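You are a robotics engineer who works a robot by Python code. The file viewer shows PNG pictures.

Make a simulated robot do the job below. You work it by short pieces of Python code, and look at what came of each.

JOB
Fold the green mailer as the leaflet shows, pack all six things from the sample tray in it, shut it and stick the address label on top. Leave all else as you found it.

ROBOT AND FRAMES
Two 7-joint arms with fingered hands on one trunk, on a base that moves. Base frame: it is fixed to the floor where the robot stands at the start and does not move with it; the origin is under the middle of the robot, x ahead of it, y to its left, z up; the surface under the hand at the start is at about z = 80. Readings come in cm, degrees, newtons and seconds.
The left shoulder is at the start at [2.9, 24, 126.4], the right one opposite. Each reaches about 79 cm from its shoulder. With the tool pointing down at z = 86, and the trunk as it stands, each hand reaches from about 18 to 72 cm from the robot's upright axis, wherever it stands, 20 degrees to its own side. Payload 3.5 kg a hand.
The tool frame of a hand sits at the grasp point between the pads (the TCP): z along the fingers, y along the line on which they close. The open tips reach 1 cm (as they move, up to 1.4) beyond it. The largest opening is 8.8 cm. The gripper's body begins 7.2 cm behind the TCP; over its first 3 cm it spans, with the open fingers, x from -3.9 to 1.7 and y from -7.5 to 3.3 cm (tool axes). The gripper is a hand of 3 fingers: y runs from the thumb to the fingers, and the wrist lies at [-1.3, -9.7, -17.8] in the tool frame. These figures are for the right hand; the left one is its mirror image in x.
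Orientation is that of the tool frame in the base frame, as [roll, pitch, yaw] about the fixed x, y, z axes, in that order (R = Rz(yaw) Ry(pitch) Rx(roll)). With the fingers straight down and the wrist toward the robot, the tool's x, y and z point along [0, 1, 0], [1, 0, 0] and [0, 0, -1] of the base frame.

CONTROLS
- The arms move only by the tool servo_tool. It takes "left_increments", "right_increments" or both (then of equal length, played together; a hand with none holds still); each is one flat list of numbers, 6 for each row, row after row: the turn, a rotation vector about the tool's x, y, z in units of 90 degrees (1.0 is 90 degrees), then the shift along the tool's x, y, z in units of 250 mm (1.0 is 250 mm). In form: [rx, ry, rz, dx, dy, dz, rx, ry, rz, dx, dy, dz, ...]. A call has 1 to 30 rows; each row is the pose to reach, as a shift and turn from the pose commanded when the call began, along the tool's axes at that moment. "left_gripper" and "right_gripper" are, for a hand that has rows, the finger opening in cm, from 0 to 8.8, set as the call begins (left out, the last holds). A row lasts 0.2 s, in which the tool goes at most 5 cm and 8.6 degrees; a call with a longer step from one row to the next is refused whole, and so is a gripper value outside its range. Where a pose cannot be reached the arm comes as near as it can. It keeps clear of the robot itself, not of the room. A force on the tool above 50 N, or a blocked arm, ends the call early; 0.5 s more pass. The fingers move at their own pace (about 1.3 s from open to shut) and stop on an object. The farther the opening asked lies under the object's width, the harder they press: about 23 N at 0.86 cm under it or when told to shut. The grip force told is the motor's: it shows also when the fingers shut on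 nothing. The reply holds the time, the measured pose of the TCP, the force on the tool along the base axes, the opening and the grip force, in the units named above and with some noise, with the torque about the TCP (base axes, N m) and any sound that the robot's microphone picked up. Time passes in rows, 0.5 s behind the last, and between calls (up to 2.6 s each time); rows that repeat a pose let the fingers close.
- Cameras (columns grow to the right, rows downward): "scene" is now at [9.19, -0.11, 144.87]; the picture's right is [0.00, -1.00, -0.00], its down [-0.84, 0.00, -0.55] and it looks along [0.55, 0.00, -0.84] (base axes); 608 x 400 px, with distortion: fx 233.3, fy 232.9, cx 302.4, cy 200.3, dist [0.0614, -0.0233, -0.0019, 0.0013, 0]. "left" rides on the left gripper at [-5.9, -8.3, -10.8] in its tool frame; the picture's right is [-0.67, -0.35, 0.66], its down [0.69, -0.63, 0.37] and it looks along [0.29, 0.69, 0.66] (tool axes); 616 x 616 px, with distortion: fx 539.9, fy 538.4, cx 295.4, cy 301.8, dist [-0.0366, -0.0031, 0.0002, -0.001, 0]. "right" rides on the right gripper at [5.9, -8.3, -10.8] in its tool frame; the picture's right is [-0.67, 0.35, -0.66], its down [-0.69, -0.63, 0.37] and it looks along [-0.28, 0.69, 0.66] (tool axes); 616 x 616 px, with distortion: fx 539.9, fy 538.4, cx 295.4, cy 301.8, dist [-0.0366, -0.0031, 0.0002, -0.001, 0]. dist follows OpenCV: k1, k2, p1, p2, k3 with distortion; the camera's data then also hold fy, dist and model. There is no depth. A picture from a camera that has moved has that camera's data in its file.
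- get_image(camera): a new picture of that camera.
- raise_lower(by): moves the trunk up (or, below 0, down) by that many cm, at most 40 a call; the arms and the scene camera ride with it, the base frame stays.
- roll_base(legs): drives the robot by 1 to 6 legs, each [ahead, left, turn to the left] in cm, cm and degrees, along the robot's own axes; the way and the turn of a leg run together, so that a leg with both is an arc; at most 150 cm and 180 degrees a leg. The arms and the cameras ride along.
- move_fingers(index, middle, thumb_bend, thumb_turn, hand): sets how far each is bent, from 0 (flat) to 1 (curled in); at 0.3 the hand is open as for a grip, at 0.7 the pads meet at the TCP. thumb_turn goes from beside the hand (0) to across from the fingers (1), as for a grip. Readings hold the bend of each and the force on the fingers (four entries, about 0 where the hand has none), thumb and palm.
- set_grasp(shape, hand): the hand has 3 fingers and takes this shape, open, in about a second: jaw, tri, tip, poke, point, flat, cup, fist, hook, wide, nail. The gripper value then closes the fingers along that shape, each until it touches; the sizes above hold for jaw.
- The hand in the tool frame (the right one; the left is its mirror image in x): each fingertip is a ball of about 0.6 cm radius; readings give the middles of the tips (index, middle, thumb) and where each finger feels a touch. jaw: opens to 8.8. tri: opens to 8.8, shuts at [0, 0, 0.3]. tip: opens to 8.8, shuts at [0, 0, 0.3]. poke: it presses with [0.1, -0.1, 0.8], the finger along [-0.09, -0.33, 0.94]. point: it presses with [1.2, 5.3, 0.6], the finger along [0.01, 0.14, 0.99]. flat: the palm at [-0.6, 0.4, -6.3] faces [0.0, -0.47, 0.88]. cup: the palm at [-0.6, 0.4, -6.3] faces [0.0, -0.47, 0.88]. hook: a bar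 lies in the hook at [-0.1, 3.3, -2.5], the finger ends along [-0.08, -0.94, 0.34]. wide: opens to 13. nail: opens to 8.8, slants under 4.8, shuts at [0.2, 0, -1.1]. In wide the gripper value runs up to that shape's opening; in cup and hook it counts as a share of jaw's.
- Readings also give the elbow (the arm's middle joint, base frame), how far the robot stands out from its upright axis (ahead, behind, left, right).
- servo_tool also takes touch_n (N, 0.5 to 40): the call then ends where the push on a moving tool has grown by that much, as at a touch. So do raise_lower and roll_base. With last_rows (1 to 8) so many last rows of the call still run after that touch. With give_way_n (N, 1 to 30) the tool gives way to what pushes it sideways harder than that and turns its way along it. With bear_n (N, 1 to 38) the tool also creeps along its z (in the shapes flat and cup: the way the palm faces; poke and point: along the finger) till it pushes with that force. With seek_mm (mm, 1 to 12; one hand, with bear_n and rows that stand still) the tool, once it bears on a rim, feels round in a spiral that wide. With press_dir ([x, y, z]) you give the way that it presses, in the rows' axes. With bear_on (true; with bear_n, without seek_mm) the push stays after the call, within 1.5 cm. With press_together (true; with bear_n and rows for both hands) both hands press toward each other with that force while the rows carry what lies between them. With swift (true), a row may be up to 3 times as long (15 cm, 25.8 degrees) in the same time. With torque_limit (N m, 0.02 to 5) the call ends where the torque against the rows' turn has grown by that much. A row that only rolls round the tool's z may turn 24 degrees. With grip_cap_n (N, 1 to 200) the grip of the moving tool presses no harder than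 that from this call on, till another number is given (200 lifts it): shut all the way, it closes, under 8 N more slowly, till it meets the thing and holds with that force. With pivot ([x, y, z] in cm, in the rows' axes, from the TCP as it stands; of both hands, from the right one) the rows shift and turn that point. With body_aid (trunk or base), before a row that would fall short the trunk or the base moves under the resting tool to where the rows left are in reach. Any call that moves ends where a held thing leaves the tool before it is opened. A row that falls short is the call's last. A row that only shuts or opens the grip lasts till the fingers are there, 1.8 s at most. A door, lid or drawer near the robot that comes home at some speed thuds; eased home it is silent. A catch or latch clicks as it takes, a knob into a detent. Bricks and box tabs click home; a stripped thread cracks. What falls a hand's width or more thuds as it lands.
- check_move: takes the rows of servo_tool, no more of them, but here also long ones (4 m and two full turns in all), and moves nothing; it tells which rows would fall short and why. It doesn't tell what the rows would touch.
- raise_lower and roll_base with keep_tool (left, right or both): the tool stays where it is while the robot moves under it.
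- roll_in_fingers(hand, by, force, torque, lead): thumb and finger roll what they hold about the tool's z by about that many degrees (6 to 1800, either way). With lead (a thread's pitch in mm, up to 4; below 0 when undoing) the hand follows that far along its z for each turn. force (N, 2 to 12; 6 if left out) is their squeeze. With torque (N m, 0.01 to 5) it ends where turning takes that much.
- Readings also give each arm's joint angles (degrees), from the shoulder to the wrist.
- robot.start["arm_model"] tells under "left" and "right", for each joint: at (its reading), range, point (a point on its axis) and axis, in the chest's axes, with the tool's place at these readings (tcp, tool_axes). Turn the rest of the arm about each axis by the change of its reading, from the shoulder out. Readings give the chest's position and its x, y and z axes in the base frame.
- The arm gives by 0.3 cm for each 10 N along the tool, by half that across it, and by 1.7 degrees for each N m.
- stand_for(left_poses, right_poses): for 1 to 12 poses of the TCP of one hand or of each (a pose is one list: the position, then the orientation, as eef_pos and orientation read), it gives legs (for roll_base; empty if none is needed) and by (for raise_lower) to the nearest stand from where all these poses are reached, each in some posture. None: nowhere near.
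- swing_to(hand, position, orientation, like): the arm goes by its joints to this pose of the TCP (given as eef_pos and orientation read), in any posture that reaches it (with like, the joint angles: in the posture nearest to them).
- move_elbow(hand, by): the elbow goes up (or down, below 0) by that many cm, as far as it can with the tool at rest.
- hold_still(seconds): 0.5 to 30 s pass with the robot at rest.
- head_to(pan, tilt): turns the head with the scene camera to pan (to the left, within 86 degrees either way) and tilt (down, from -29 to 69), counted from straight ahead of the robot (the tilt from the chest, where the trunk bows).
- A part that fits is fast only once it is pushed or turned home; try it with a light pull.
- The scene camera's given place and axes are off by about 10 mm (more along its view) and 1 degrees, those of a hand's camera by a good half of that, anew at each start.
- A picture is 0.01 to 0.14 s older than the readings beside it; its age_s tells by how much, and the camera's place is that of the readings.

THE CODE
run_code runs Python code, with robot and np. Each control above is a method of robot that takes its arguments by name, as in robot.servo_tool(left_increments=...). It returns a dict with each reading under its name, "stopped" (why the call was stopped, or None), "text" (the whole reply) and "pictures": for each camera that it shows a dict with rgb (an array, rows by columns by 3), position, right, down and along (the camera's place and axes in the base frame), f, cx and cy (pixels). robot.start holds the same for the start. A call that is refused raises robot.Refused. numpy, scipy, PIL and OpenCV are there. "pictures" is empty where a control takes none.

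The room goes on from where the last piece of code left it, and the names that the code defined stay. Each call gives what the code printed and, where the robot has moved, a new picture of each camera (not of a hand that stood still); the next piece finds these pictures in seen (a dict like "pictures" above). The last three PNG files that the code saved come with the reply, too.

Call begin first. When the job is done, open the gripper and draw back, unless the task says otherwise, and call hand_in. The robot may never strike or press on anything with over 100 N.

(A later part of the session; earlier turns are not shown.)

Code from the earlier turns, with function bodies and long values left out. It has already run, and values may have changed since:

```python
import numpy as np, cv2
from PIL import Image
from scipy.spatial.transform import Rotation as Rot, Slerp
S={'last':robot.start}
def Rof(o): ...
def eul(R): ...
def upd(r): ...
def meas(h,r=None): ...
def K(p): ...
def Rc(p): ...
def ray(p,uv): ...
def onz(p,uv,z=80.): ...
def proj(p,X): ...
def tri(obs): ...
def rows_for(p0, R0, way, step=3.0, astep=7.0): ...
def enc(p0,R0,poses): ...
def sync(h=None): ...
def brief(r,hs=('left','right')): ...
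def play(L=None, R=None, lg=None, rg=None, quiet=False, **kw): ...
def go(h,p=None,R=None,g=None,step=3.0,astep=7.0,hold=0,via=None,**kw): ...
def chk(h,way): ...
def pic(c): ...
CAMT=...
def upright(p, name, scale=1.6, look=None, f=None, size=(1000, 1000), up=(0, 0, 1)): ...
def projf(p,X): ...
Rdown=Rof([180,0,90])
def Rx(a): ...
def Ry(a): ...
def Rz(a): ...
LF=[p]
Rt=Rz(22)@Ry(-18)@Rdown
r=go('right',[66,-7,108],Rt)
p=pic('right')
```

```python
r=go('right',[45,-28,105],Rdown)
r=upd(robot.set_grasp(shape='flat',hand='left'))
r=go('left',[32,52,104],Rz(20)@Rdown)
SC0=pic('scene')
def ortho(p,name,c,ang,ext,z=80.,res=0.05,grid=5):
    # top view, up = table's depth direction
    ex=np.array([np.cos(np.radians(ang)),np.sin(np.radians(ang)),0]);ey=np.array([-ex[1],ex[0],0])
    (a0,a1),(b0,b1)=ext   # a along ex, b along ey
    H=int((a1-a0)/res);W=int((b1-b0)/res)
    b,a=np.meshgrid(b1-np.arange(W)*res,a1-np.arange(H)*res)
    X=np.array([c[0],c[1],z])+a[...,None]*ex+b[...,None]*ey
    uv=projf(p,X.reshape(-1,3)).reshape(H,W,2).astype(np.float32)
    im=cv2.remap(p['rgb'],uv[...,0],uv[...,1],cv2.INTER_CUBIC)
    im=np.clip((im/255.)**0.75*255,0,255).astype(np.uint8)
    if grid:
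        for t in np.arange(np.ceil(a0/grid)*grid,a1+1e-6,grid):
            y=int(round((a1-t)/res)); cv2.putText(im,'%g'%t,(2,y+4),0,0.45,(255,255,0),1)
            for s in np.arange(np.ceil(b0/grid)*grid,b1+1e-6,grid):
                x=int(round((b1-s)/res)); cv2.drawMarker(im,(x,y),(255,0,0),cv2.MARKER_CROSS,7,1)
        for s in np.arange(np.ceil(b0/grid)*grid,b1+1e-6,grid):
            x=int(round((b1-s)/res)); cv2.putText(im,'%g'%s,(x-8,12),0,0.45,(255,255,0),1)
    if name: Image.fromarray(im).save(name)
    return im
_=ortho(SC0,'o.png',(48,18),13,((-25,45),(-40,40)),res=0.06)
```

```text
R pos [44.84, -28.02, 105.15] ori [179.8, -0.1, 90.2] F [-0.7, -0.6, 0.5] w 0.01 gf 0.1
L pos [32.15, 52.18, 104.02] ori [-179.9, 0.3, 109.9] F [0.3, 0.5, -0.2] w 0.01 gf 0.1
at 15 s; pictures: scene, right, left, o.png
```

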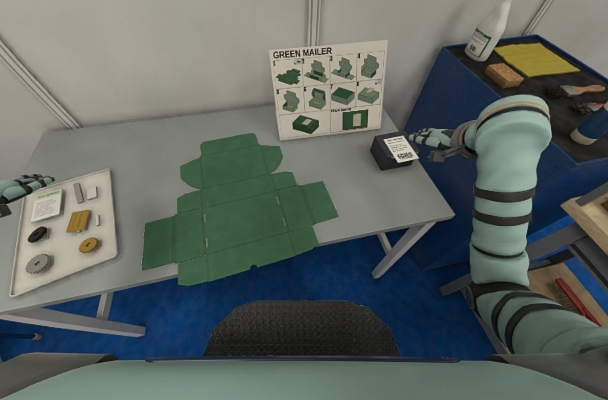

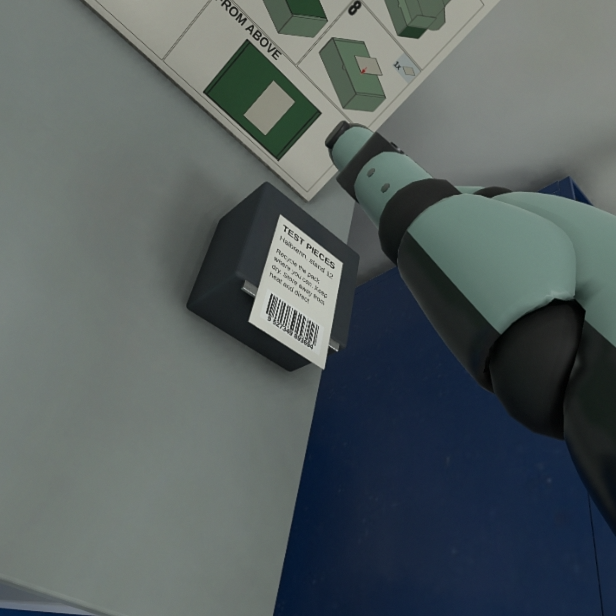

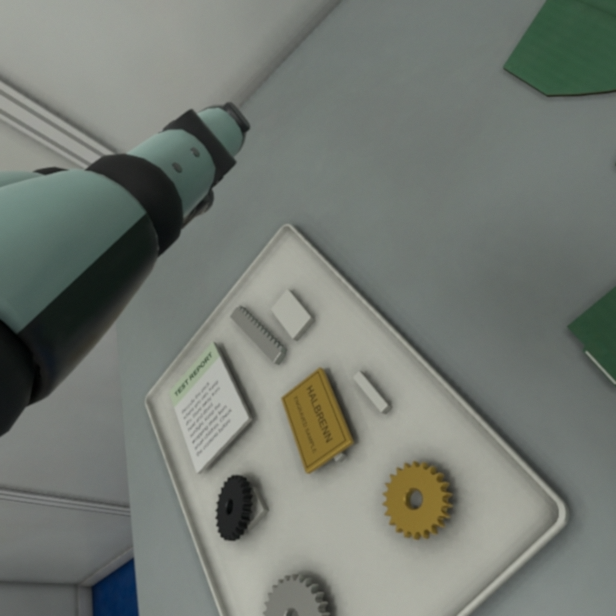

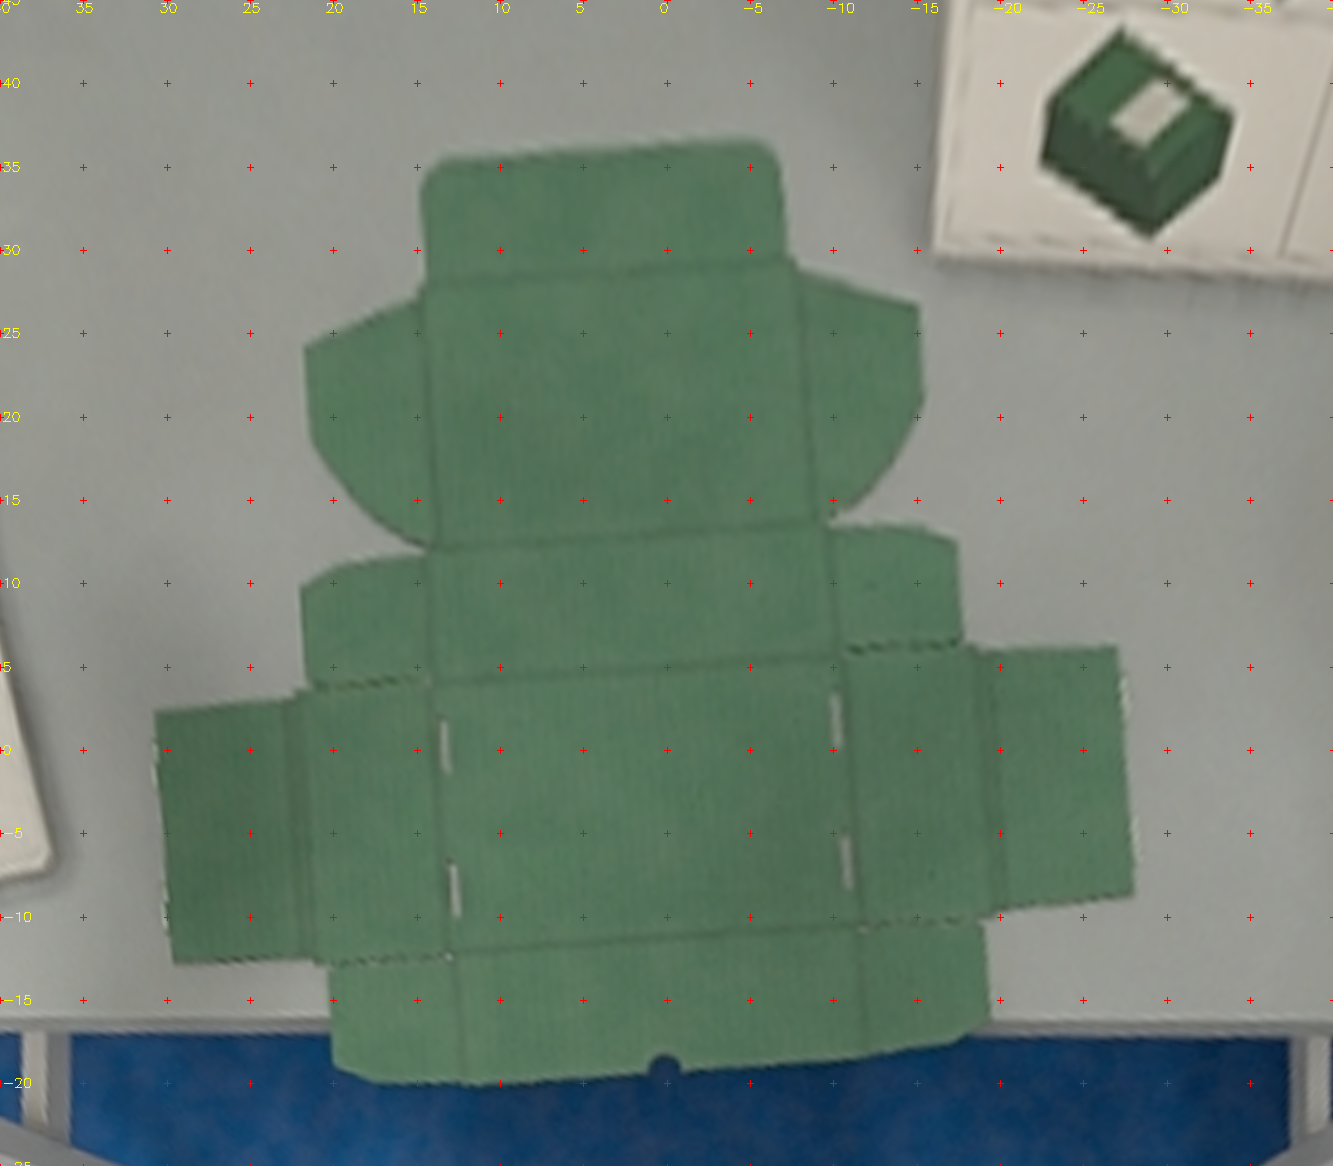

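```python
r=go('left',[40,58,97],Rz(35)@Ry(8)@Rdown)
T1=pic('left')
v=upright(T1,'t1.png',f=1000,size=(1300,1100))
```

```text
L pos [40.18, 57.96, 97.19] ori [-172.0, -0.1, 124.7] F [-0.5, 0.5, 0.0] w 0.01 gf 0.0
at 17 s; pictures: scene, left, t1.png
```

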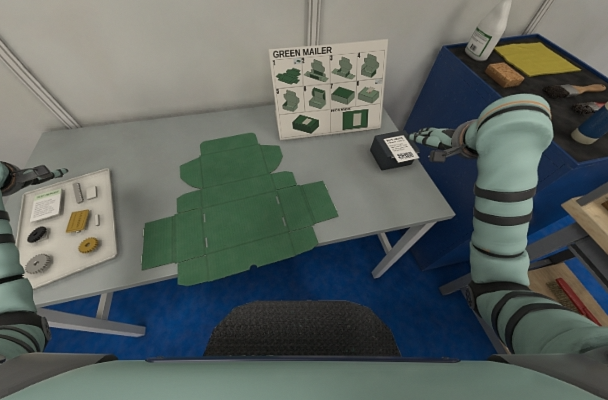

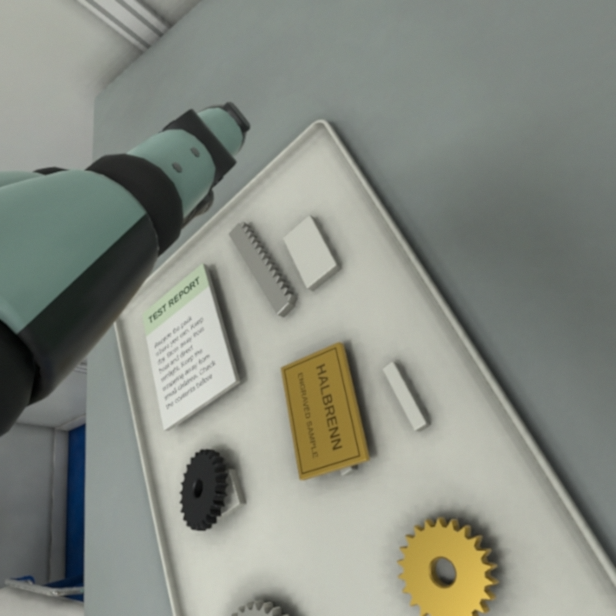

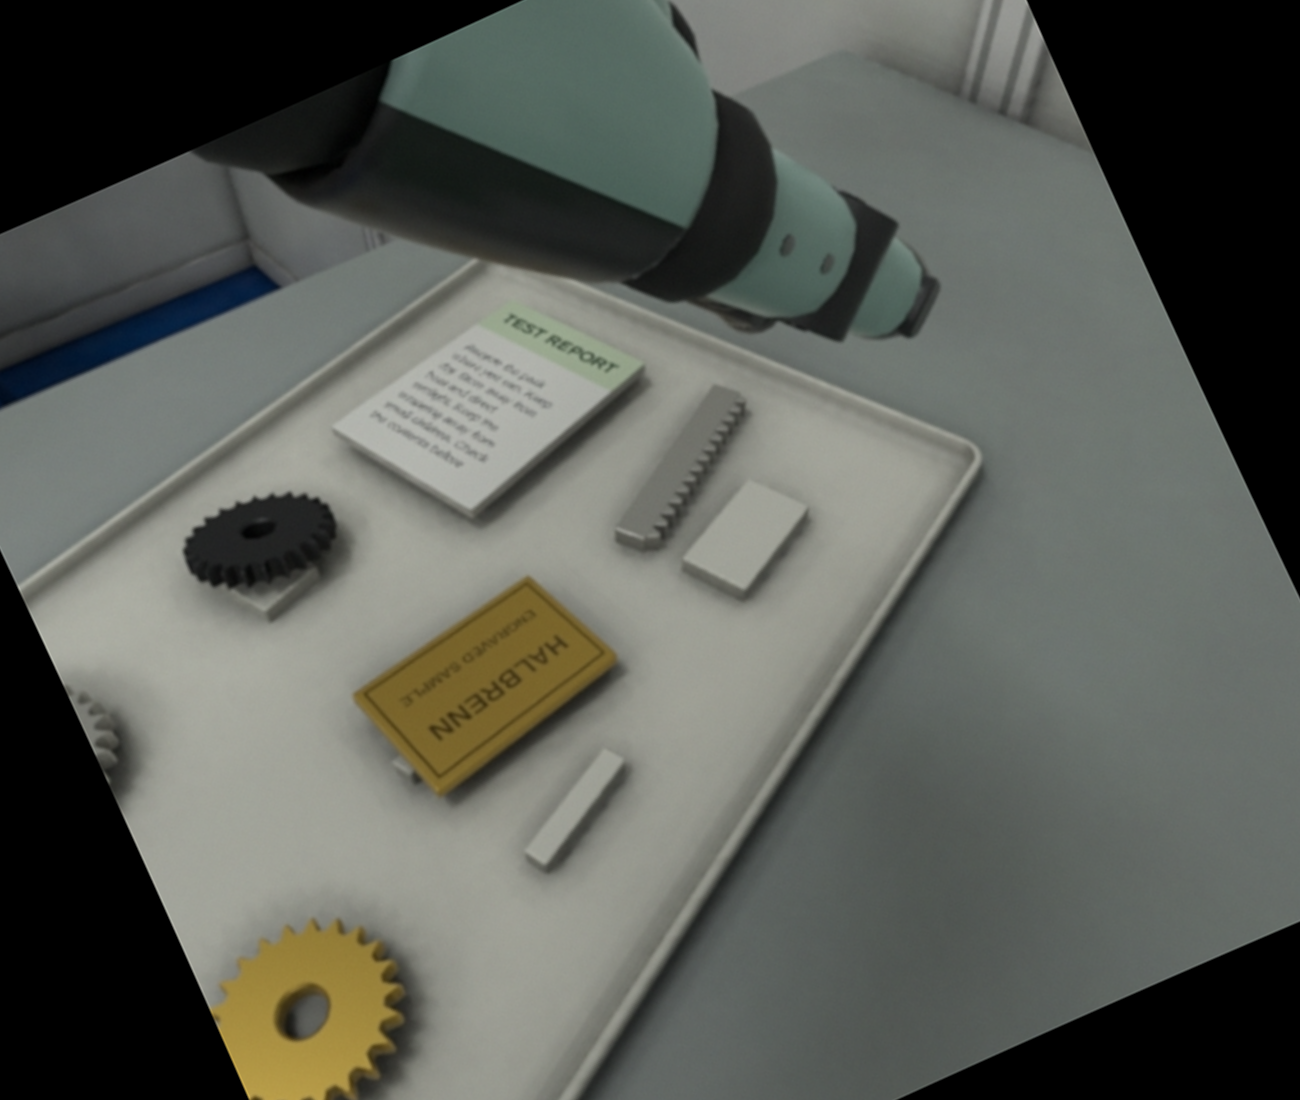

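```python
import time
r=go('left',[36,38,105],Rdown)
r=upd(robot.roll_base(legs=[[-2,8,14]]))
print(r['text'])
sync()
```

```text
L pos [36.01, 38.03, 105.22] ori [179.9, 0.1, 89.8] F [0.7, 0.7, -0.4] w 0.01 gf 0.1
time_s: 21.1
left_eef_pos: [22.42, 53.57, 104.95]
left_orientation: [179.9, 0.1, 104.1]
left_contact_force: [0.1, 0.4, -0.2]
left_moment: [-0.02, 0.03, -0.02]
left_grip_width: 0.01
left_finger_force: 0.0
left_shape: flat
left_bend: [0.02, 0.0, 0.7, 0.0]
left_finger forces: [0.0, 0.0, 0.0, 0.1, 0.1, 0.0]
left_fingertips: [[-0.9, 7.69, -1.57], [0.91, 8.92, -1.55], [-3.44, 4.7, -3.96]]
left_joint angles: [4.0, 36.2, 23.9, 133.7, 88.7, -128.2, 56.7]
left_elbow: [-7.63, 50.55, 102.94]
right_eef_pos: [47.21, -8.12, 105.2]
right_orientation: [179.9, 0.0, 104.4]
right_contact_force: [-0.3, -0.3, -0.3]
right_moment: [0.0, -0.01, 0.0]
right_grip_width: 0.01
right_finger_force: 0.0
right_shape: flat
right_bend: [0.02, 0.0, 0.7, 0.0]
right_finger forces: [0.0, 0.0, 0.1, 0.0, 0.0, 0.0]
right_fingertips: [[0.95, 7.8, -1.72], [-0.94, 8.84, -1.75], [3.5, 4.57, -3.97]]
right_joint angles: [23.6, 21.7, 6.5, 124.2, 72.9, -137.9, 64.7]
right_elbow: [21.47, -21.31, 101.69]
trunk travel left (down, up): [-33.8, 11.6]
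robot x, y, heading: [-2.99, 7.79, 14.2]
stands out: [54.5, 26.5, 49.9, 40.5]
chest position: [-4.71, 7.73, 126.28]
chest axes: [[0.9688, 0.2451, -0.0383], [-0.2453, 0.9694, -0.0023], [0.0366, 0.0117, 0.9993]]
head pan, tilt: [0.0, 54.5]
at 21 s; pictures: scene, right, left
```

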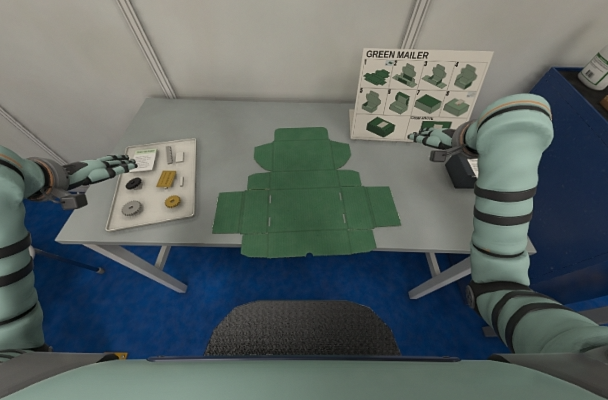

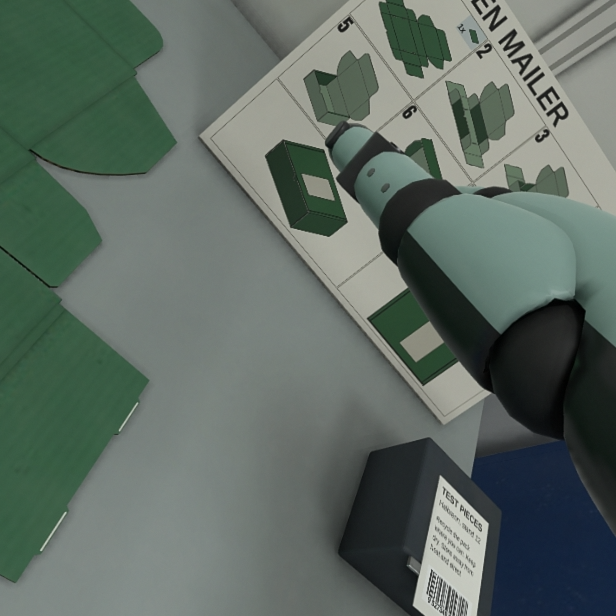

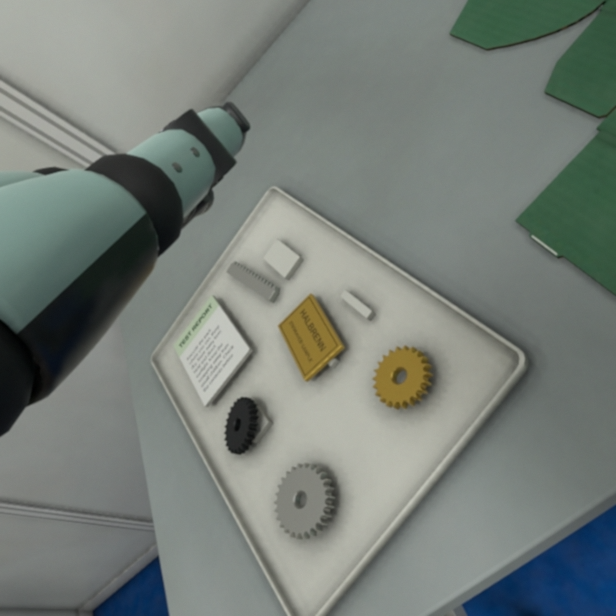

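```python
CAL={'right':list(LF)+[seen['right']],'left':[], 'scene':[SC0,seen['scene']]}
def aim(h,campos,target,roll=0.,pix=(230,380)):
    # tool pose so that the camera at campos sees target at pixel pix, near to natural orientation
    c,M=CAMT[h]
    U,_,Vt=np.linalg.svd(M);M=U@Vt
    d_t=M@np.array([(pix[0]-295.4)/540,(pix[1]-301.8)/540,1]);d_t/=np.linalg.norm(d_t)
    d=np.array(target,float)-np.array(campos,float);d/=np.linalg.norm(d)
    yaw=np.degrees(np.arctan2(d[1],d[0]))-np.degrees(np.arctan2((Rdown@d_t)[1],(Rdown@d_t)[0]))
    R=Rz(yaw)@Rdown
    a=R@d_t; ax=np.cross(a,d); 
    R=Rot.from_rotvec(ax/np.linalg.norm(ax)*np.arccos(a@d)).as_matrix()@R
    R=Rot.from_rotvec(d*np.radians(roll)).as_matrix()@R
    return np.array(campos,float)-R@c,R
LC=np.array([87,-11,92.])
views=[([52,-20,112],0),([50,-8,108],25),([55,2,112],-20),([52,-25,104],-25),([56,-12,120],10),([48,-14,103],0)]
for cp,ro in views:
    p,R=aim('right',cp,LC,ro)
    t=chk('right',[(p,R)])
    print(p,eul(R),t[:120])
```

```text
[ 65.33 -17.9  105.83] [160.18  10.29 130.79] every row is in reach
right fingertips at the last pose, as now bent (base frame): [[69.4, -12.4, 109.8], [71.4, -13.1, 
[ 63.55 -10.73 102.59] [147.13  -8.8  100.39] every row is in reach
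right fingertips at the last pose, as now bent (base frame): [[69.2, -9.9, 108.3], [70.4, -11.6, 1
[ 67.2   -3.85 105.89] [171.03  24.32 107.45] every row is in reach
right fingertips at the last pose, as now bent (base frame): [[73.8, 0.1, 108.1], [75.3, -1.1, 109
[ 65.74 -20.25 101.  ] [163.14  35.66 149.43] every row is in reach
right fingertips at the last pose, as now bent (base frame): [[66.8, -12.9, 103.6], [68.5, -12.7, 
[ 67.57 -13.08 110.76] [168.87  -2.46 112.96] every row is in reach
right fingertips at the last pose, as now bent (base frame): [[74.1, -9.7, 114.0], [75.8, -11.0, 1
[ 62.55 -14.17 100.07] [147.85  15.91 117.96] every row is in reach
right fingertips at the last pose, as now bent (base frame): [[66.5, -9.5, 105.2], [68.1, -10.6, 1
at 21 s; pictures: scene
```

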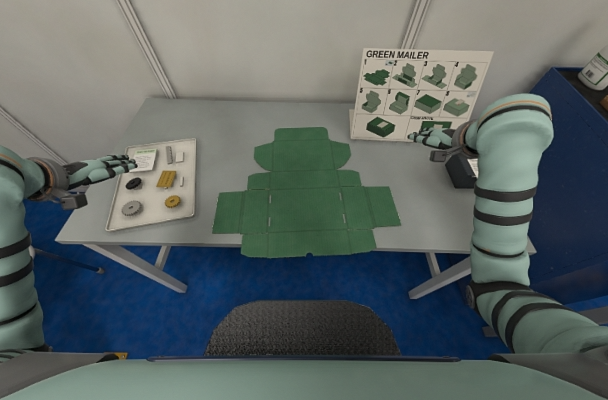

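```python
for cp,ro in views:
    p,R=aim('right',cp,LC,ro)
    r=go('right',p,R,hold=2,quiet=True)
    if r['stopped']: print(r['stopped']);break
    CAL['right'].append(pic('right'))
r=go('right',[44,-22,106],Rz(14)@Rdown)
viewsL=[([50,14,112],0),([52,22,106],20),([50,6,108],-20),([56,16,120],-15),([54,26,112],-10),([48,10,103],15)]
for cp,ro in viewsL:
    p,R=aim('left',cp,LC,ro,pix=(400,380))
    t=chk('left',[(p,R)])
    print(p,eul(R),t[:170])
```

```text
R pos [44.2, -22.43, 105.93] ori [179.7, 0.1, 104.2] F [-0.5, 1.4, -0.2] w 0.01 gf 0.1
[ 62.68   7.52 107.81] [151.95 -12.72  33.51] every row is in reach
left fingertips at the last pose, as now bent (base frame): [[64.4, 1.3, 112.6], [66.4, 1.3, 113.5], [60.2, 3.0, 112.6]]
[ 63.36  12.61 104.25] [153.33 -33.01  16.72] left hand would fall short: row 1 (row 1: the arm is stretched; short by 0.9 cm and 2.0 degrees; the last pose is in reach with the trunk moved by -15.0 cm; with body_aid
[ 63.73   2.21 103.81] [143.68   3.99  51.33] left hand would fall short: row 1 (row 1: the arm is stretched; short by 1.1 cm and 1.0 degrees; the last pose is in reach with the trunk moved by -15.0 cm; with body_aid
[ 67.15   9.18 112.96] [157.21   2.96  33.43] left hand would fall short: row 1 (row 1: the arm is stretched; short by 6.7 cm and 8.0 degrees; no clear posture reaches the last pose from here; it does with the base 1
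[ 64.95  16.79 108.04] [146.71  -4.81  24.01] left hand would fall short: row 1 (row 1: the arm is stretched; short by 4.6 cm and 7.0 degrees; the last pose is in reach with the trunk moved by -15.0 cm; with body_aid
[ 61.53   4.03 101.74] [148.32 -29.82  35.65] every row is in reach
left fingertips at the last pose, as now bent (base frame): [[62.1, -2.7, 106.0], [63.7, -2.8, 107.5], [58.0, -1.0, 105.1]]
at 34 s; pictures: scene, right
```

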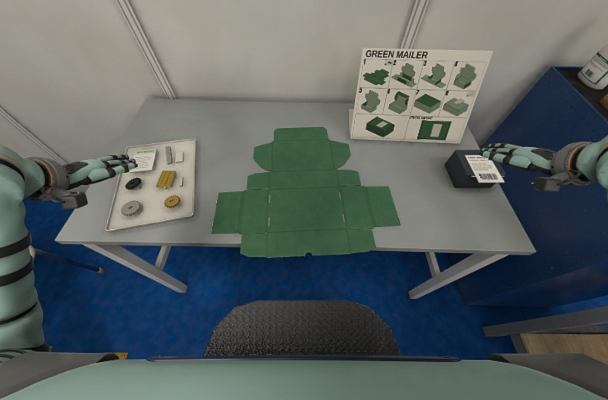

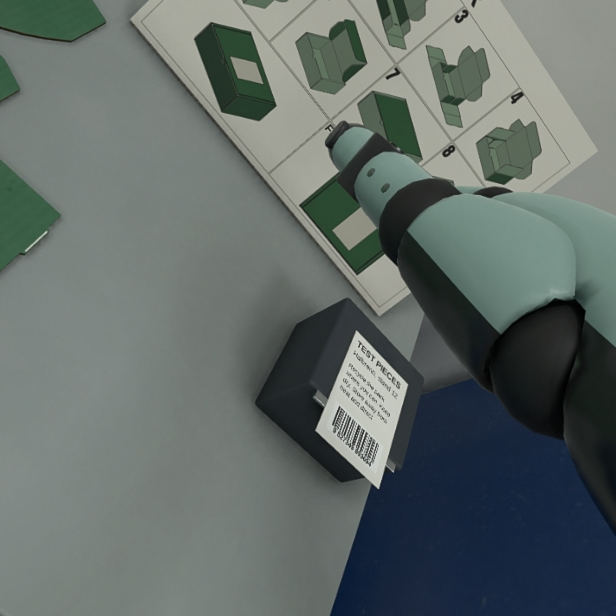

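```python
CAL['right'].append(seen['right'])
viewsL=[([46,14,112],0),([46,24,106],20),([45,8,108],-20),([46,16,119],-10),([47,26,112],-10),([48,10,103],15)]
for cp,ro in viewsL:
    p,R=aim('left',cp,LC,ro,pix=(400,380))
    t=chk('left',[(p,R)])
    if not t.startswith('every'): print('skip',cp); continue
    r=go('left',p,R,hold=2,quiet=True)
    if r['stopped']: print(r['stopped']);break
    CAL['left'].append(pic('left'))
r=go('left',[30,42,106],Rz(14)@Rdown)
for pan,tilt in [(-25,40),(-10,35),(-35,55),(0,54.5)]:
    r=upd(robot.head_to(pan=pan,tilt=tilt)); robot.hold_still(seconds=0.5)
    CAL['scene'].append(pic('scene'))
print({k:len(v) for k,v in CAL.items()})
```

```text
L pos [30.09, 42.11, 105.97] ori [180.0, -0.3, 104.0] F [1.2, -0.2, 0.0] w 0.01 gf 0.0
{'right': 11, 'left': 6, 'scene': 6}
at 61 s; pictures: scene, left
```

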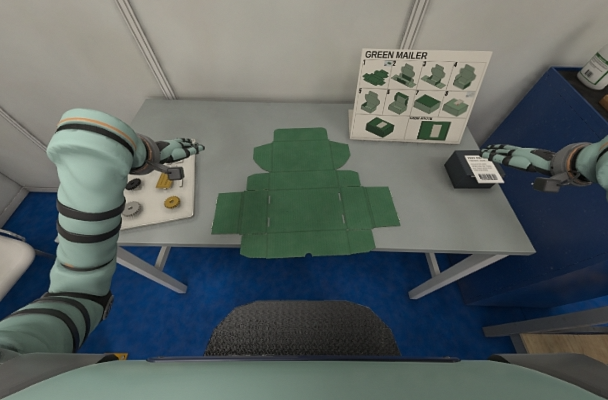

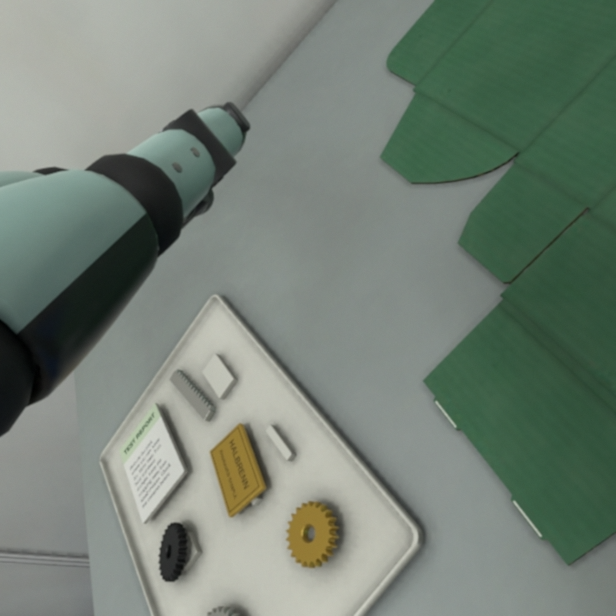

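```python
from scipy.optimize import least_squares
sift=cv2.SIFT_create(contrastThreshold=0.02)
def feats(p,up=2):
    g=cv2.cvtColor(p['rgb'],cv2.COLOR_RGB2GRAY)
    g=cv2.resize(g,None,fx=up,fy=up,interpolation=cv2.INTER_CUBIC)
    k,d=sift.detectAndCompute(g,None)
    return (np.array([x.pt for x in k])+0.5)/up-0.5-0.25/up,d
ref=CAL['right'][4]
Image.fromarray(ref['rgb']).save('ref.png')
def und(p,uv): return cv2.undistortPoints(uv.reshape(-1,1,2).astype(float),K(p),np.array(p['dist'],float)).reshape(-1,2)
kr,dr=feats(ref); nr=und(ref,kr)
bf=cv2.BFMatcher()
OBS=[]
for c in CAL:
    for i,p in enumerate(CAL[c]):
        k,d=feats(p,4 if c=='scene' else 2); n=und(p,k)
        m=[a for a,b in bf.knnMatch(dr,d,k=2) if a.distance<0.8*b.distance]
        if p is ref: continue
        a=nr[[x.queryIdx for x in m]];b=n[[x.trainIdx for x in m]]
        # drop static (hand) matches
        keep=np.linalg.norm(a-b,axis=1)>0.01
        a,b=a[keep],b[keep]
        H,inl=cv2.findHomography(a,b,cv2.RANSAC,1.0/p['f'])
        inl=inl.ravel()>0
        print(c,i,len(a),inl.sum())
        if inl.sum()>=20: OBS.append((c,p,a[inl],b[inl]))
```

```text
right 0 809 377
right 1 839 453
right 2 900 451
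right 3 646 184
right 5 776 404
right 6 963 388
right 7 875 425
right 8 883 456
right 9 979 460
right 10 646 150
left 0 561 107
left 1 532 54
left 2 563 126
left 3 586 86
left 4 594 73
left 5 546 79
scene 0 468 71
scene 1 473 70
scene 2 334 70
scene 3 365 82
scene 4 453 42
scene 5 376 63
at 61 s; pictures: ref.png
```

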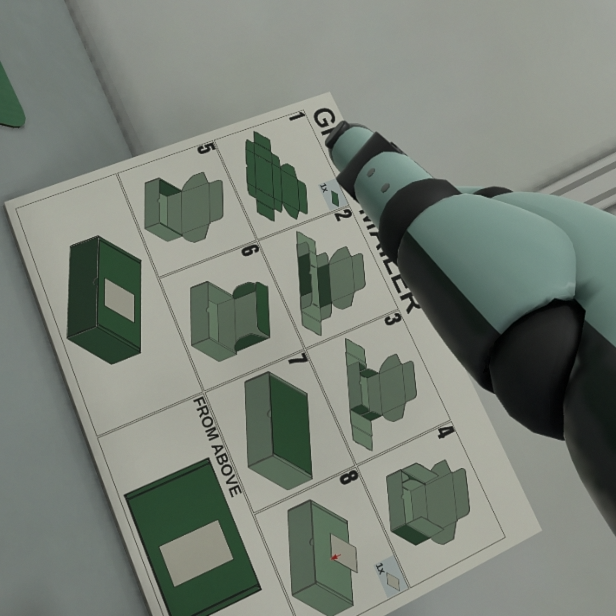

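```python
cams=['right','left','scene']
def orth(M):
    U,_,Vt=np.linalg.svd(M);return U@Vt
def posec(p,x,e=None):
    R=orth(Rc(p)); c=np.array(p['position'],float)+R@x[3:6]; R=R@Rot.from_rotvec(np.radians(x[:3])).as_matrix()
    if e is not None:
        c=c+e[3:]; R=Rot.from_rotvec(np.radians(e[:3])).as_matrix()@R
    return c,R
rng=np.random.default_rng(0)
OB2=[]
for c,p,a,b in OBS:
    i=rng.permutation(len(a))[:80]; OB2.append((c,p,a[i],b[i]))
def res(x,full=False):
    pl=x[:3]; n=np.array([1,pl[0],pl[1]]); d=pl[2]
    M={c:x[3+6*i:9+6*i] for i,c in enumerate(cams)}
    E=x[21:].reshape(-1,6)
    c0,R0=posec(ref,M['right'],E[0]); out=[]
    for j,(c,p,a,b) in enumerate(OB2):
        D=np.c_[a,np.ones(len(a))]@R0.T
        X=c0+D*((d-n@c0)/(D@n))[:,None]
        c1,R1=posec(p,M[c],E[j+1]); Y=(X-c1)@R1
        out.append(((Y[:,:2]/Y[:,2:]-b)*p['f']/1.0).ravel())
    if full: return out
    out.append((E/np.array([.06]*3+[.05]*3)).ravel())
    out.append(M['right']/.6);out.append(M['left']/.6);out.append(M['scene']/1.0)
    return np.concatenate(out)
x0=np.zeros(21+6*(len(OB2)+1)); x0[:3]=[0.18,-0.3,87-2-27]
sol=least_squares(res,x0)
x=sol.x
print(x[:3]); 
for i,c in enumerate(cams): print(c,x[3+6*i:9+6*i])
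print([round(float(np.sqrt((o**2).mean())),2) for o in res(x,True)])
print(x[21:].reshape(-1,6))
cov=np.linalg.inv(sol.jac.T@sol.jac); print(np.sqrt(np.diag(cov))[3:21].reshape(3,6))
```

```text
[ 0.22 -0.55 23.11]
right [ 0.94 -3.2   6.78 -0.68 -3.49 18.06]
left [ 7.06  8.37  3.53 -0.68  2.7  22.01]
scene [ 43.28 -10.55  -2.87  13.76  33.44  49.31]
[1.16, 1.0, 1.58, 5.52, 1.22, 2.04, 1.3, 1.25, 1.33, 8.13, 4.84, 6.11, 4.99, 43.52, 7.08, 3.66, 13.73, 12.92, 10.82, 8.15, 10.12, 21.67]
[[ 0.61 -0.01  0.06 -0.1  -0.05 -1.07]
 [ 0.73 -0.11  2.09 -2.57  5.87  1.42]
 [ 0.31  1.8   1.76 -4.82  4.34 -3.47]
 [-0.81  1.13 -1.41 -2.36 -4.67 -2.29]
 [-0.03 -2.06 -0.87  8.34 -2.22  1.93]
 [ 0.09  0.92 -0.53 -1.88 -0.71 -1.8 ]
 [-1.05  0.26 -1.46 -3.84 -4.75  1.01]
 [ 1.16 -1.12 -0.22  1.41  0.82  3.18]
 [-0.6   1.44  0.11 -3.05 -1.03 -3.21]
 [ 0.25 -0.32 -0.89  0.31 -1.35  1.1 ]
 [ 1.1  -2.13  2.47  9.3   5.77  1.19]
 [ 0.45 -0.14  1.15  1.29 -2.46 -1.71]
 [-0.77 -0.36  0.84  3.02 -4.69 -0.21]
 [ 1.37 -0.05  0.81  0.29 -1.77 -0.06]
 [-2.36  0.77 -4.78 -7.73 13.78  4.69]
 [ 0.43  0.3   0.74  2.32 -7.05 -2.01]
 [-0.39 -0.44  0.94 -0.82  0.24  1.2 ]
 [ 0.12  0.76  0.45  0.62  0.26 -0.09]
 [ 0.44 -1.26 -2.71  0.39 -1.64  0.93]
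 [ 0.27  1.33  1.27  0.58  0.83 -0.58]
 [ 0.67  0.69 -2.3   0.73 -1.94 -0.21]
 [-0.29 -1.58  1.64 -0.35  0.86  0.62]
 [-0.74 -0.15  1.85 -1.11  1.55 -0.57]]
[[0.1  0.08 0.11 0.05 0.05 0.06]
 [0.09 0.1  0.12 0.06 0.06 0.06]
 [0.21 0.16 0.12 0.2  0.13 0.25]]
at 61 s; pictures: none, as the robot has not moved
```

```python
for c,p,a,b in OB2: print(c,np.array(p['position']),np.array(p['along']),a.mean(0),b.mean(0))
print(ref['position'],ref['along'])
def r3(pl):
    x=x0.copy();x[:3]=pl;return np.concatenate(res(x,True))
s3=least_squares(r3,x0[:3],loss='soft_l1'); print(s3.x)
x1=x0.copy();x1[:3]=s3.x
print([np.round(o.reshape(-1,2).mean(0),1) for o in res(x1,True)])
```

```text
right [ 53.48 -22.83 108.81] [ 0.91  0.05 -0.41] [-0.05  0.13] [-0.1  -0.22]
right [ 57.4  -20.8  116.79] [ 0.91  0.05 -0.41] [0.01 0.11] [-0.2  -0.09]
right [ 53.46  -5.96 115.88] [ 0.91  0.05 -0.41] [-0.03  0.08] [0.   0.15]
right [ 37.74  -4.59 116.19] [ 0.75 -0.11 -0.66] [-0.05 -0.09] [ 0.25 -0.37]
right [ 50.09  -8.19 108.06] [ 0.97 -0.08 -0.22] [-0.02  0.1 ] [-0.09  0.04]
right [ 55.33   1.67 112.06] [ 0.9  -0.22 -0.38] [-0.03  0.1 ] [-0.04  0.05]
right [ 52.24 -25.55 104.08] [ 0.85  0.49 -0.18] [-0.02  0.12] [-0.04  0.19]
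right [ 56.2  -12.4  120.17] [ 0.85  0.07 -0.53] [-0.04  0.09] [-0.06  0.04]
right [ 48.16 -14.16 102.98] [ 0.98  0.15 -0.11] [-0.01  0.14] [-0.04  0.12]
right [ 34.68 -18.78 116.87] [ 0.75 -0.11 -0.66] [0.01 0.13] [ 0.19 -0.41]
left [ 46.12  13.89 112.26] [ 0.82 -0.55 -0.16] [-0.06 -0.07] [0.02 0.33]
left [ 45.96  23.94 106.33] [ 0.68 -0.73 -0.05] [-0.11 -0.09] [0.14 0.37]
left [ 44.99   8.01 108.18] [ 0.92 -0.37 -0.11] [-0.06 -0.04] [-0.02  0.24]
left [ 46.04  16.12 118.95] [ 0.8  -0.53 -0.26] [-0.08  0.11] [0.15 0.11]
left [ 46.8   25.96 111.96] [ 0.73 -0.67 -0.11] [-0.07 -0.16] [-0.02  0.33]
left [ 48.26   9.87 103.09] [ 0.83 -0.56 -0.03] [-0.07  0.03] [0.1  0.28]
scene [  9.1    0.15 144.97] [ 0.55 -0.   -0.84] [-0.03  0.05] [ 0.08 -0.48]
scene [  5.73  10.36 144.85] [ 0.53  0.13 -0.84] [-0.04  0.01] [ 0.42 -0.46]
scene [  7.57   6.16 147.13] [ 0.73 -0.15 -0.67] [-0.05  0.07] [-0.03 -0.18]
scene [  8.14   8.72 147.96] [ 0.8   0.06 -0.6 ] [-0.04  0.13] [ 0.25 -0.06]
scene [  5.54   5.08 144.87] [ 0.5  -0.21 -0.84] [0.02 0.17] [-0.16 -0.37]
scene [  5.9    9.94 144.9 ] [ 0.53  0.13 -0.84] [-0.13  0.03] [ 0.61 -0.52]
[ 52.23 -20.38 112.18] [ 0.89  0.31 -0.33]
[ 0.14 -0.58 36.05]
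[array([1.6, 2. ]), array([ 3.9, -1.2]), array([-0.2, -4.6]), array([-2.8, -1. ]), array([-0.5, -1.8]), array([ 1.2, -3.5]), array([-1. ,  1.2]), array([ 1.6, -4.2]), array([ 1.7, -0.6]), array([ 0.5, -0.4]), array([ 5.2, -3.1]), array([8.4, 0.4]), array([ 7.5, -3.7]), array([-13.5,  55.1]), array([ 4.8, -0.5]), array([ 7.2, -2.2]), array([ 1. , -1.8]), array([ 2.4, -1.9]), array([ 0.7, -0.3]), array([ 1.9, -0. ]), array([ -3.4, -37.1]), array([-45.6,  22.5])]
at 61 s; pictures: none, as the robot has not moved
```

```python
rr=res(x1,True)
OB2=[o for o,e in zip(OB2,rr) if np.abs(e).mean()<12]
print(len(OB2))
x0=np.zeros(21+6*(len(OB2)+1)); x0[:3]=s3.x
sol=least_squares(res,x0,loss='soft_l1',f_scale=1.5)
x=sol.x
print(x[:3]); 
for i,c in enumerate(cams): print(c,x[3+6*i:9+6*i])
print([round(float(np.sqrt((o**2).mean())),2) for o in res(x,True)])
print(x[21:].reshape(-1,6).std(0))
cov=np.linalg.inv(sol.jac.T@sol.jac); print(np.sqrt(np.diag(cov))[3:21].reshape(3,6))
```

```text
19
[ 0.17 -0.59 34.56]
right [ 0.09 -0.37  0.09  0.13  0.02  0.26]
left [-0.    0.63 -0.46  0.27 -0.04  1.67]
scene [ 0.04  0.28 -0.03 -0.04  0.5  -1.44]
[0.29, 0.28, 0.25, 0.3, 0.31, 0.28, 0.28, 0.24, 0.3, 0.33, 0.37, 0.57, 0.34, 0.39, 0.42, 0.32, 0.28, 0.27, 0.27]
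[0.03 0.04 0.02 0.04 0.03 0.03]
[[0.09 0.09 0.1  0.09 0.09 0.09]
 [0.12 0.12 0.12 0.12 0.12 0.1 ]
 [0.32 0.28 0.14 0.49 0.54 0.29]]
at 61 s; pictures: none, as the robot has not moved
```

```python
CORR={c:x[3+6*i:9+6*i].copy() for i,c in enumerate(cams)}
def fix(p,c):
    if p.get('fixed'): return p
    cc,R=posec(p,CORR[c]); q=dict(p); q.update(position=cc,right=R[:,0],down=R[:,1],along=R[:,2],fixed=True); return q
def pic(c): return fix(robot.get_image(camera=c)['pictures'][c],c)
def tips(h,r=None):
    r=r or S['last']; p,R=meas(h,r); return p+np.array(r[h+'_fingertips'])@R.T
ims=[]
for h in ('left','right'):
    p0=robot.start['pictures'][h]; p=fix(p0,h); im=p['rgb'].copy()
    for t in tips(h,robot.start):
        for q,col in ((p0,(255,0,0)),(p,(0,255,0))):
            u=proj(q,t)[0]; rad=0.6*540/((t-q['position'])@q['along'])
            cv2.circle(im,(int(u[0]),int(u[1])),int(rad),col,1)
    ims.append(im)
Image.fromarray(np.hstack(ims)).save('tips.png')
sc=pic('scene')
_=ortho(sc,'o.png',(45,18.5),17,((-20,45),(-35,35)),res=0.055,z=80.2)
```

```text
at 61 s; pictures: tips.png, o.png
```

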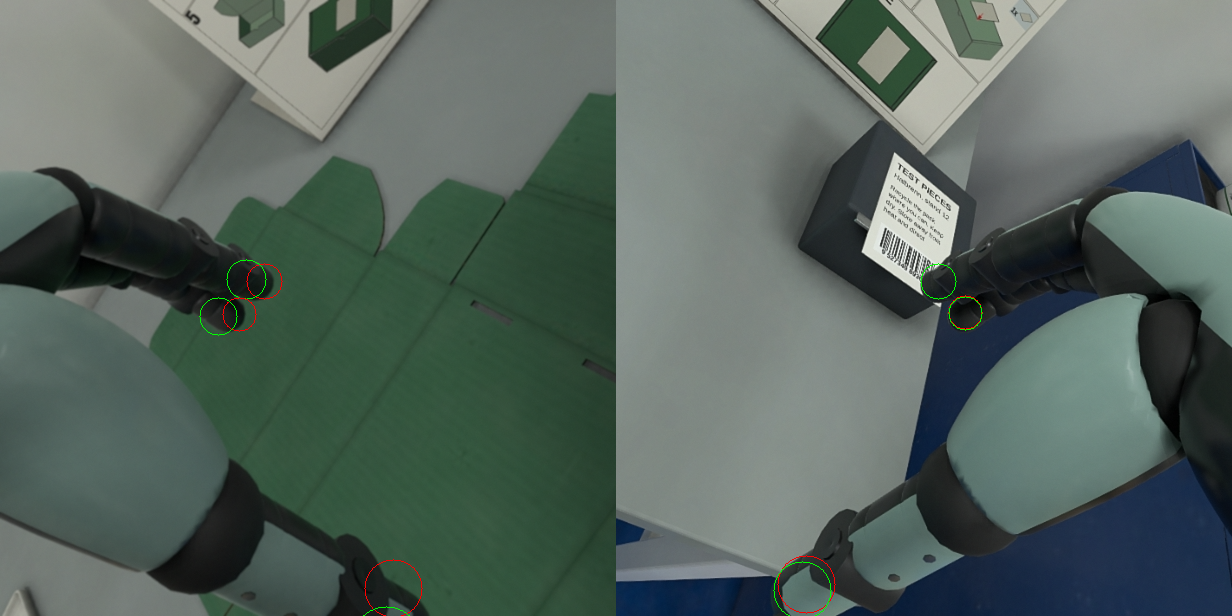

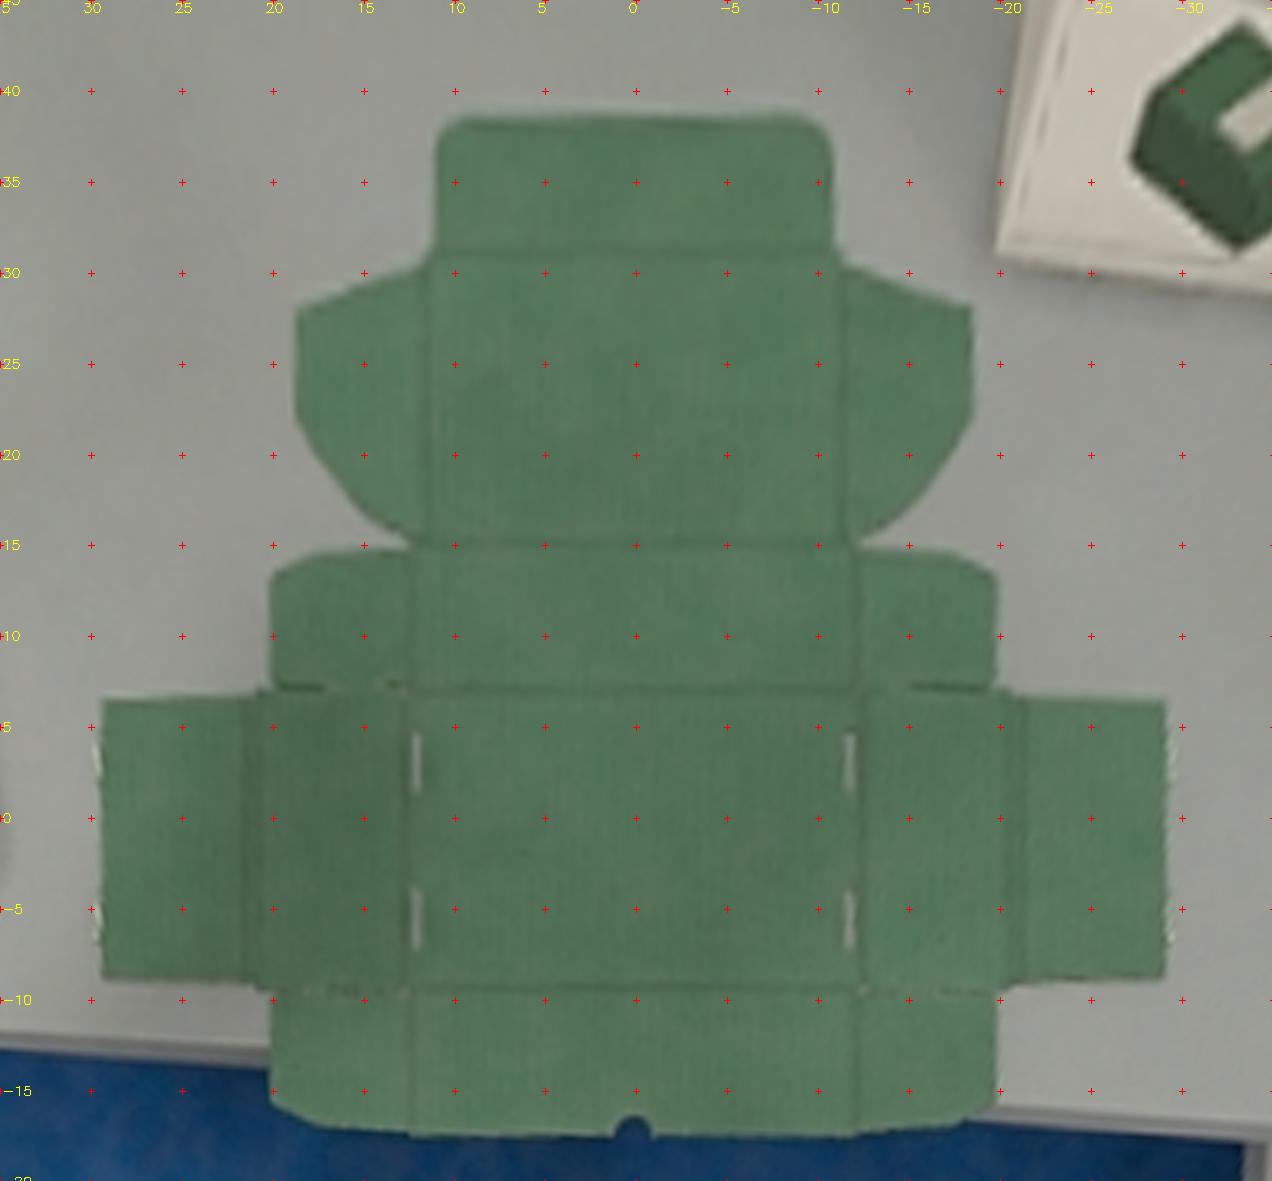

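```python
MB={'c':np.array([45,18.5])+(Rz(17)@np.array([-1.15,0.2,0]))[:2],'ang':17.0,'z':80.0}
def M(u,v,z=0.): return np.array([*MB['c'],MB['z']])+Rz(MB['ang'])@np.array([u,v,z],float)
def Mi(X): return (np.array(X,float)-np.array([*MB['c'],MB['z']]))@Rz(MB['ang'])
def RH(yaw=0,pitch=0,roll=0): return Rz(MB['ang']+yaw)@Ry(pitch)@Rx(roll)@Rdown
r=go('right',M(-10,-16,16),RH(55,5),hold=2)
R1=pic('right')
_=ortho(R1,'o.png',MB['c'],MB['ang'],((-20,26),(-32,16)),res=0.04,z=80.25)
```

```text
R pos [39.06, -0.0, 95.91] ori [-174.8, 0.2, 161.8] F [0.7, 0.1, 0.1] w 0.01 gf 0.0
at 64 s; pictures: scene, right, o.png
```

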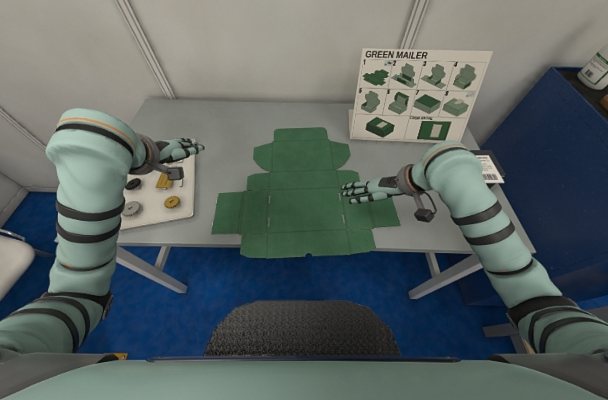

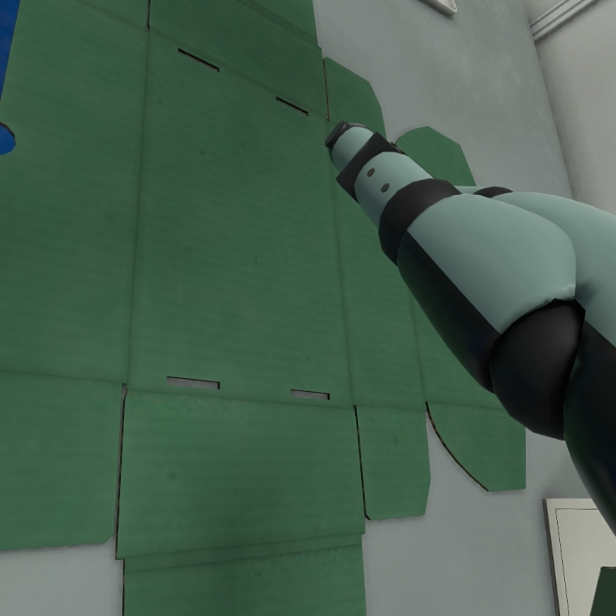

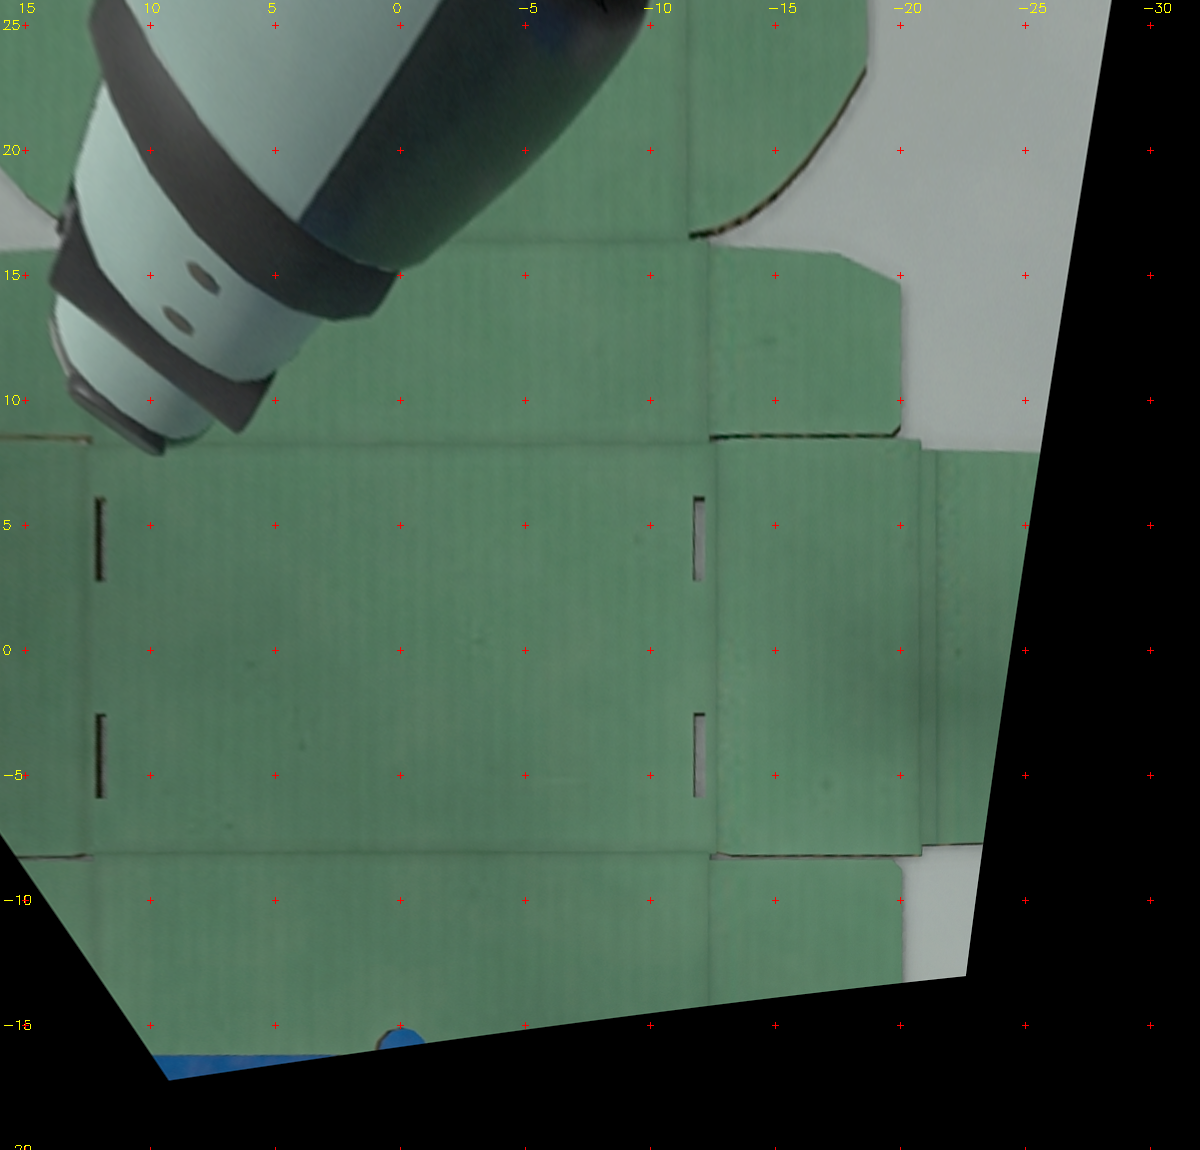

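```python
MB['c']=M(0.1,0)[:2]
def at(tip,R,X): return np.array(X,float)-R@np.array(tip,float)
r=go('right',M(-16,-20,16),RH(45,0))
r=upd(robot.set_grasp(shape='jaw',hand='left'))
TM=np.array(S['last']['right_fingertips'][1]); print(TM)
def chk2(h,way):
    t=chk(h,way); print(t.split('\n')[0][:330])
chk2('left',[(M(2,0,15),RH(-80)),(M(2,0,1),RH(-80))])
for yaw,pit in [(50,-15),(35,-15),(50,-5),(65,-15)]:
    R=RH(yaw,pit)
    chk2('right',[(at(TM,R,M(-19,3,6)),R),(at(TM,R,M(-19,3,-2)),R),(at(TM,R,M(-15,3,-2)),R),(at(TM,R,M(-8,3,6)),R),(at(TM,R,M(-4,3,6)),R)])
```

```text
R pos [34.63, -5.78, 96.22] ori [180.0, 0.1, 151.8] F [0.1, 0.3, 0.4] w 0.01 gf 0.0
[-0.9   8.91 -1.59]
every row is in reach
right hand would fall short: row 2 (row 2: the arm would meet the robot's body; short by 0.5 cm and 0.0 degrees; another posture of the arm reaches the last pose; with body_aid the robot looks for a place from which the rows are in reach)
right hand would fall short: row 2 (row 2: the arm would meet the robot's body; short by 1.1 cm and 0.0 degrees; another posture of the arm reaches the last pose; with body_aid the robot looks for a place from which the rows are in reach)
every row is in reach
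every row is in reach
at 66 s; pictures: scene, right, left
```

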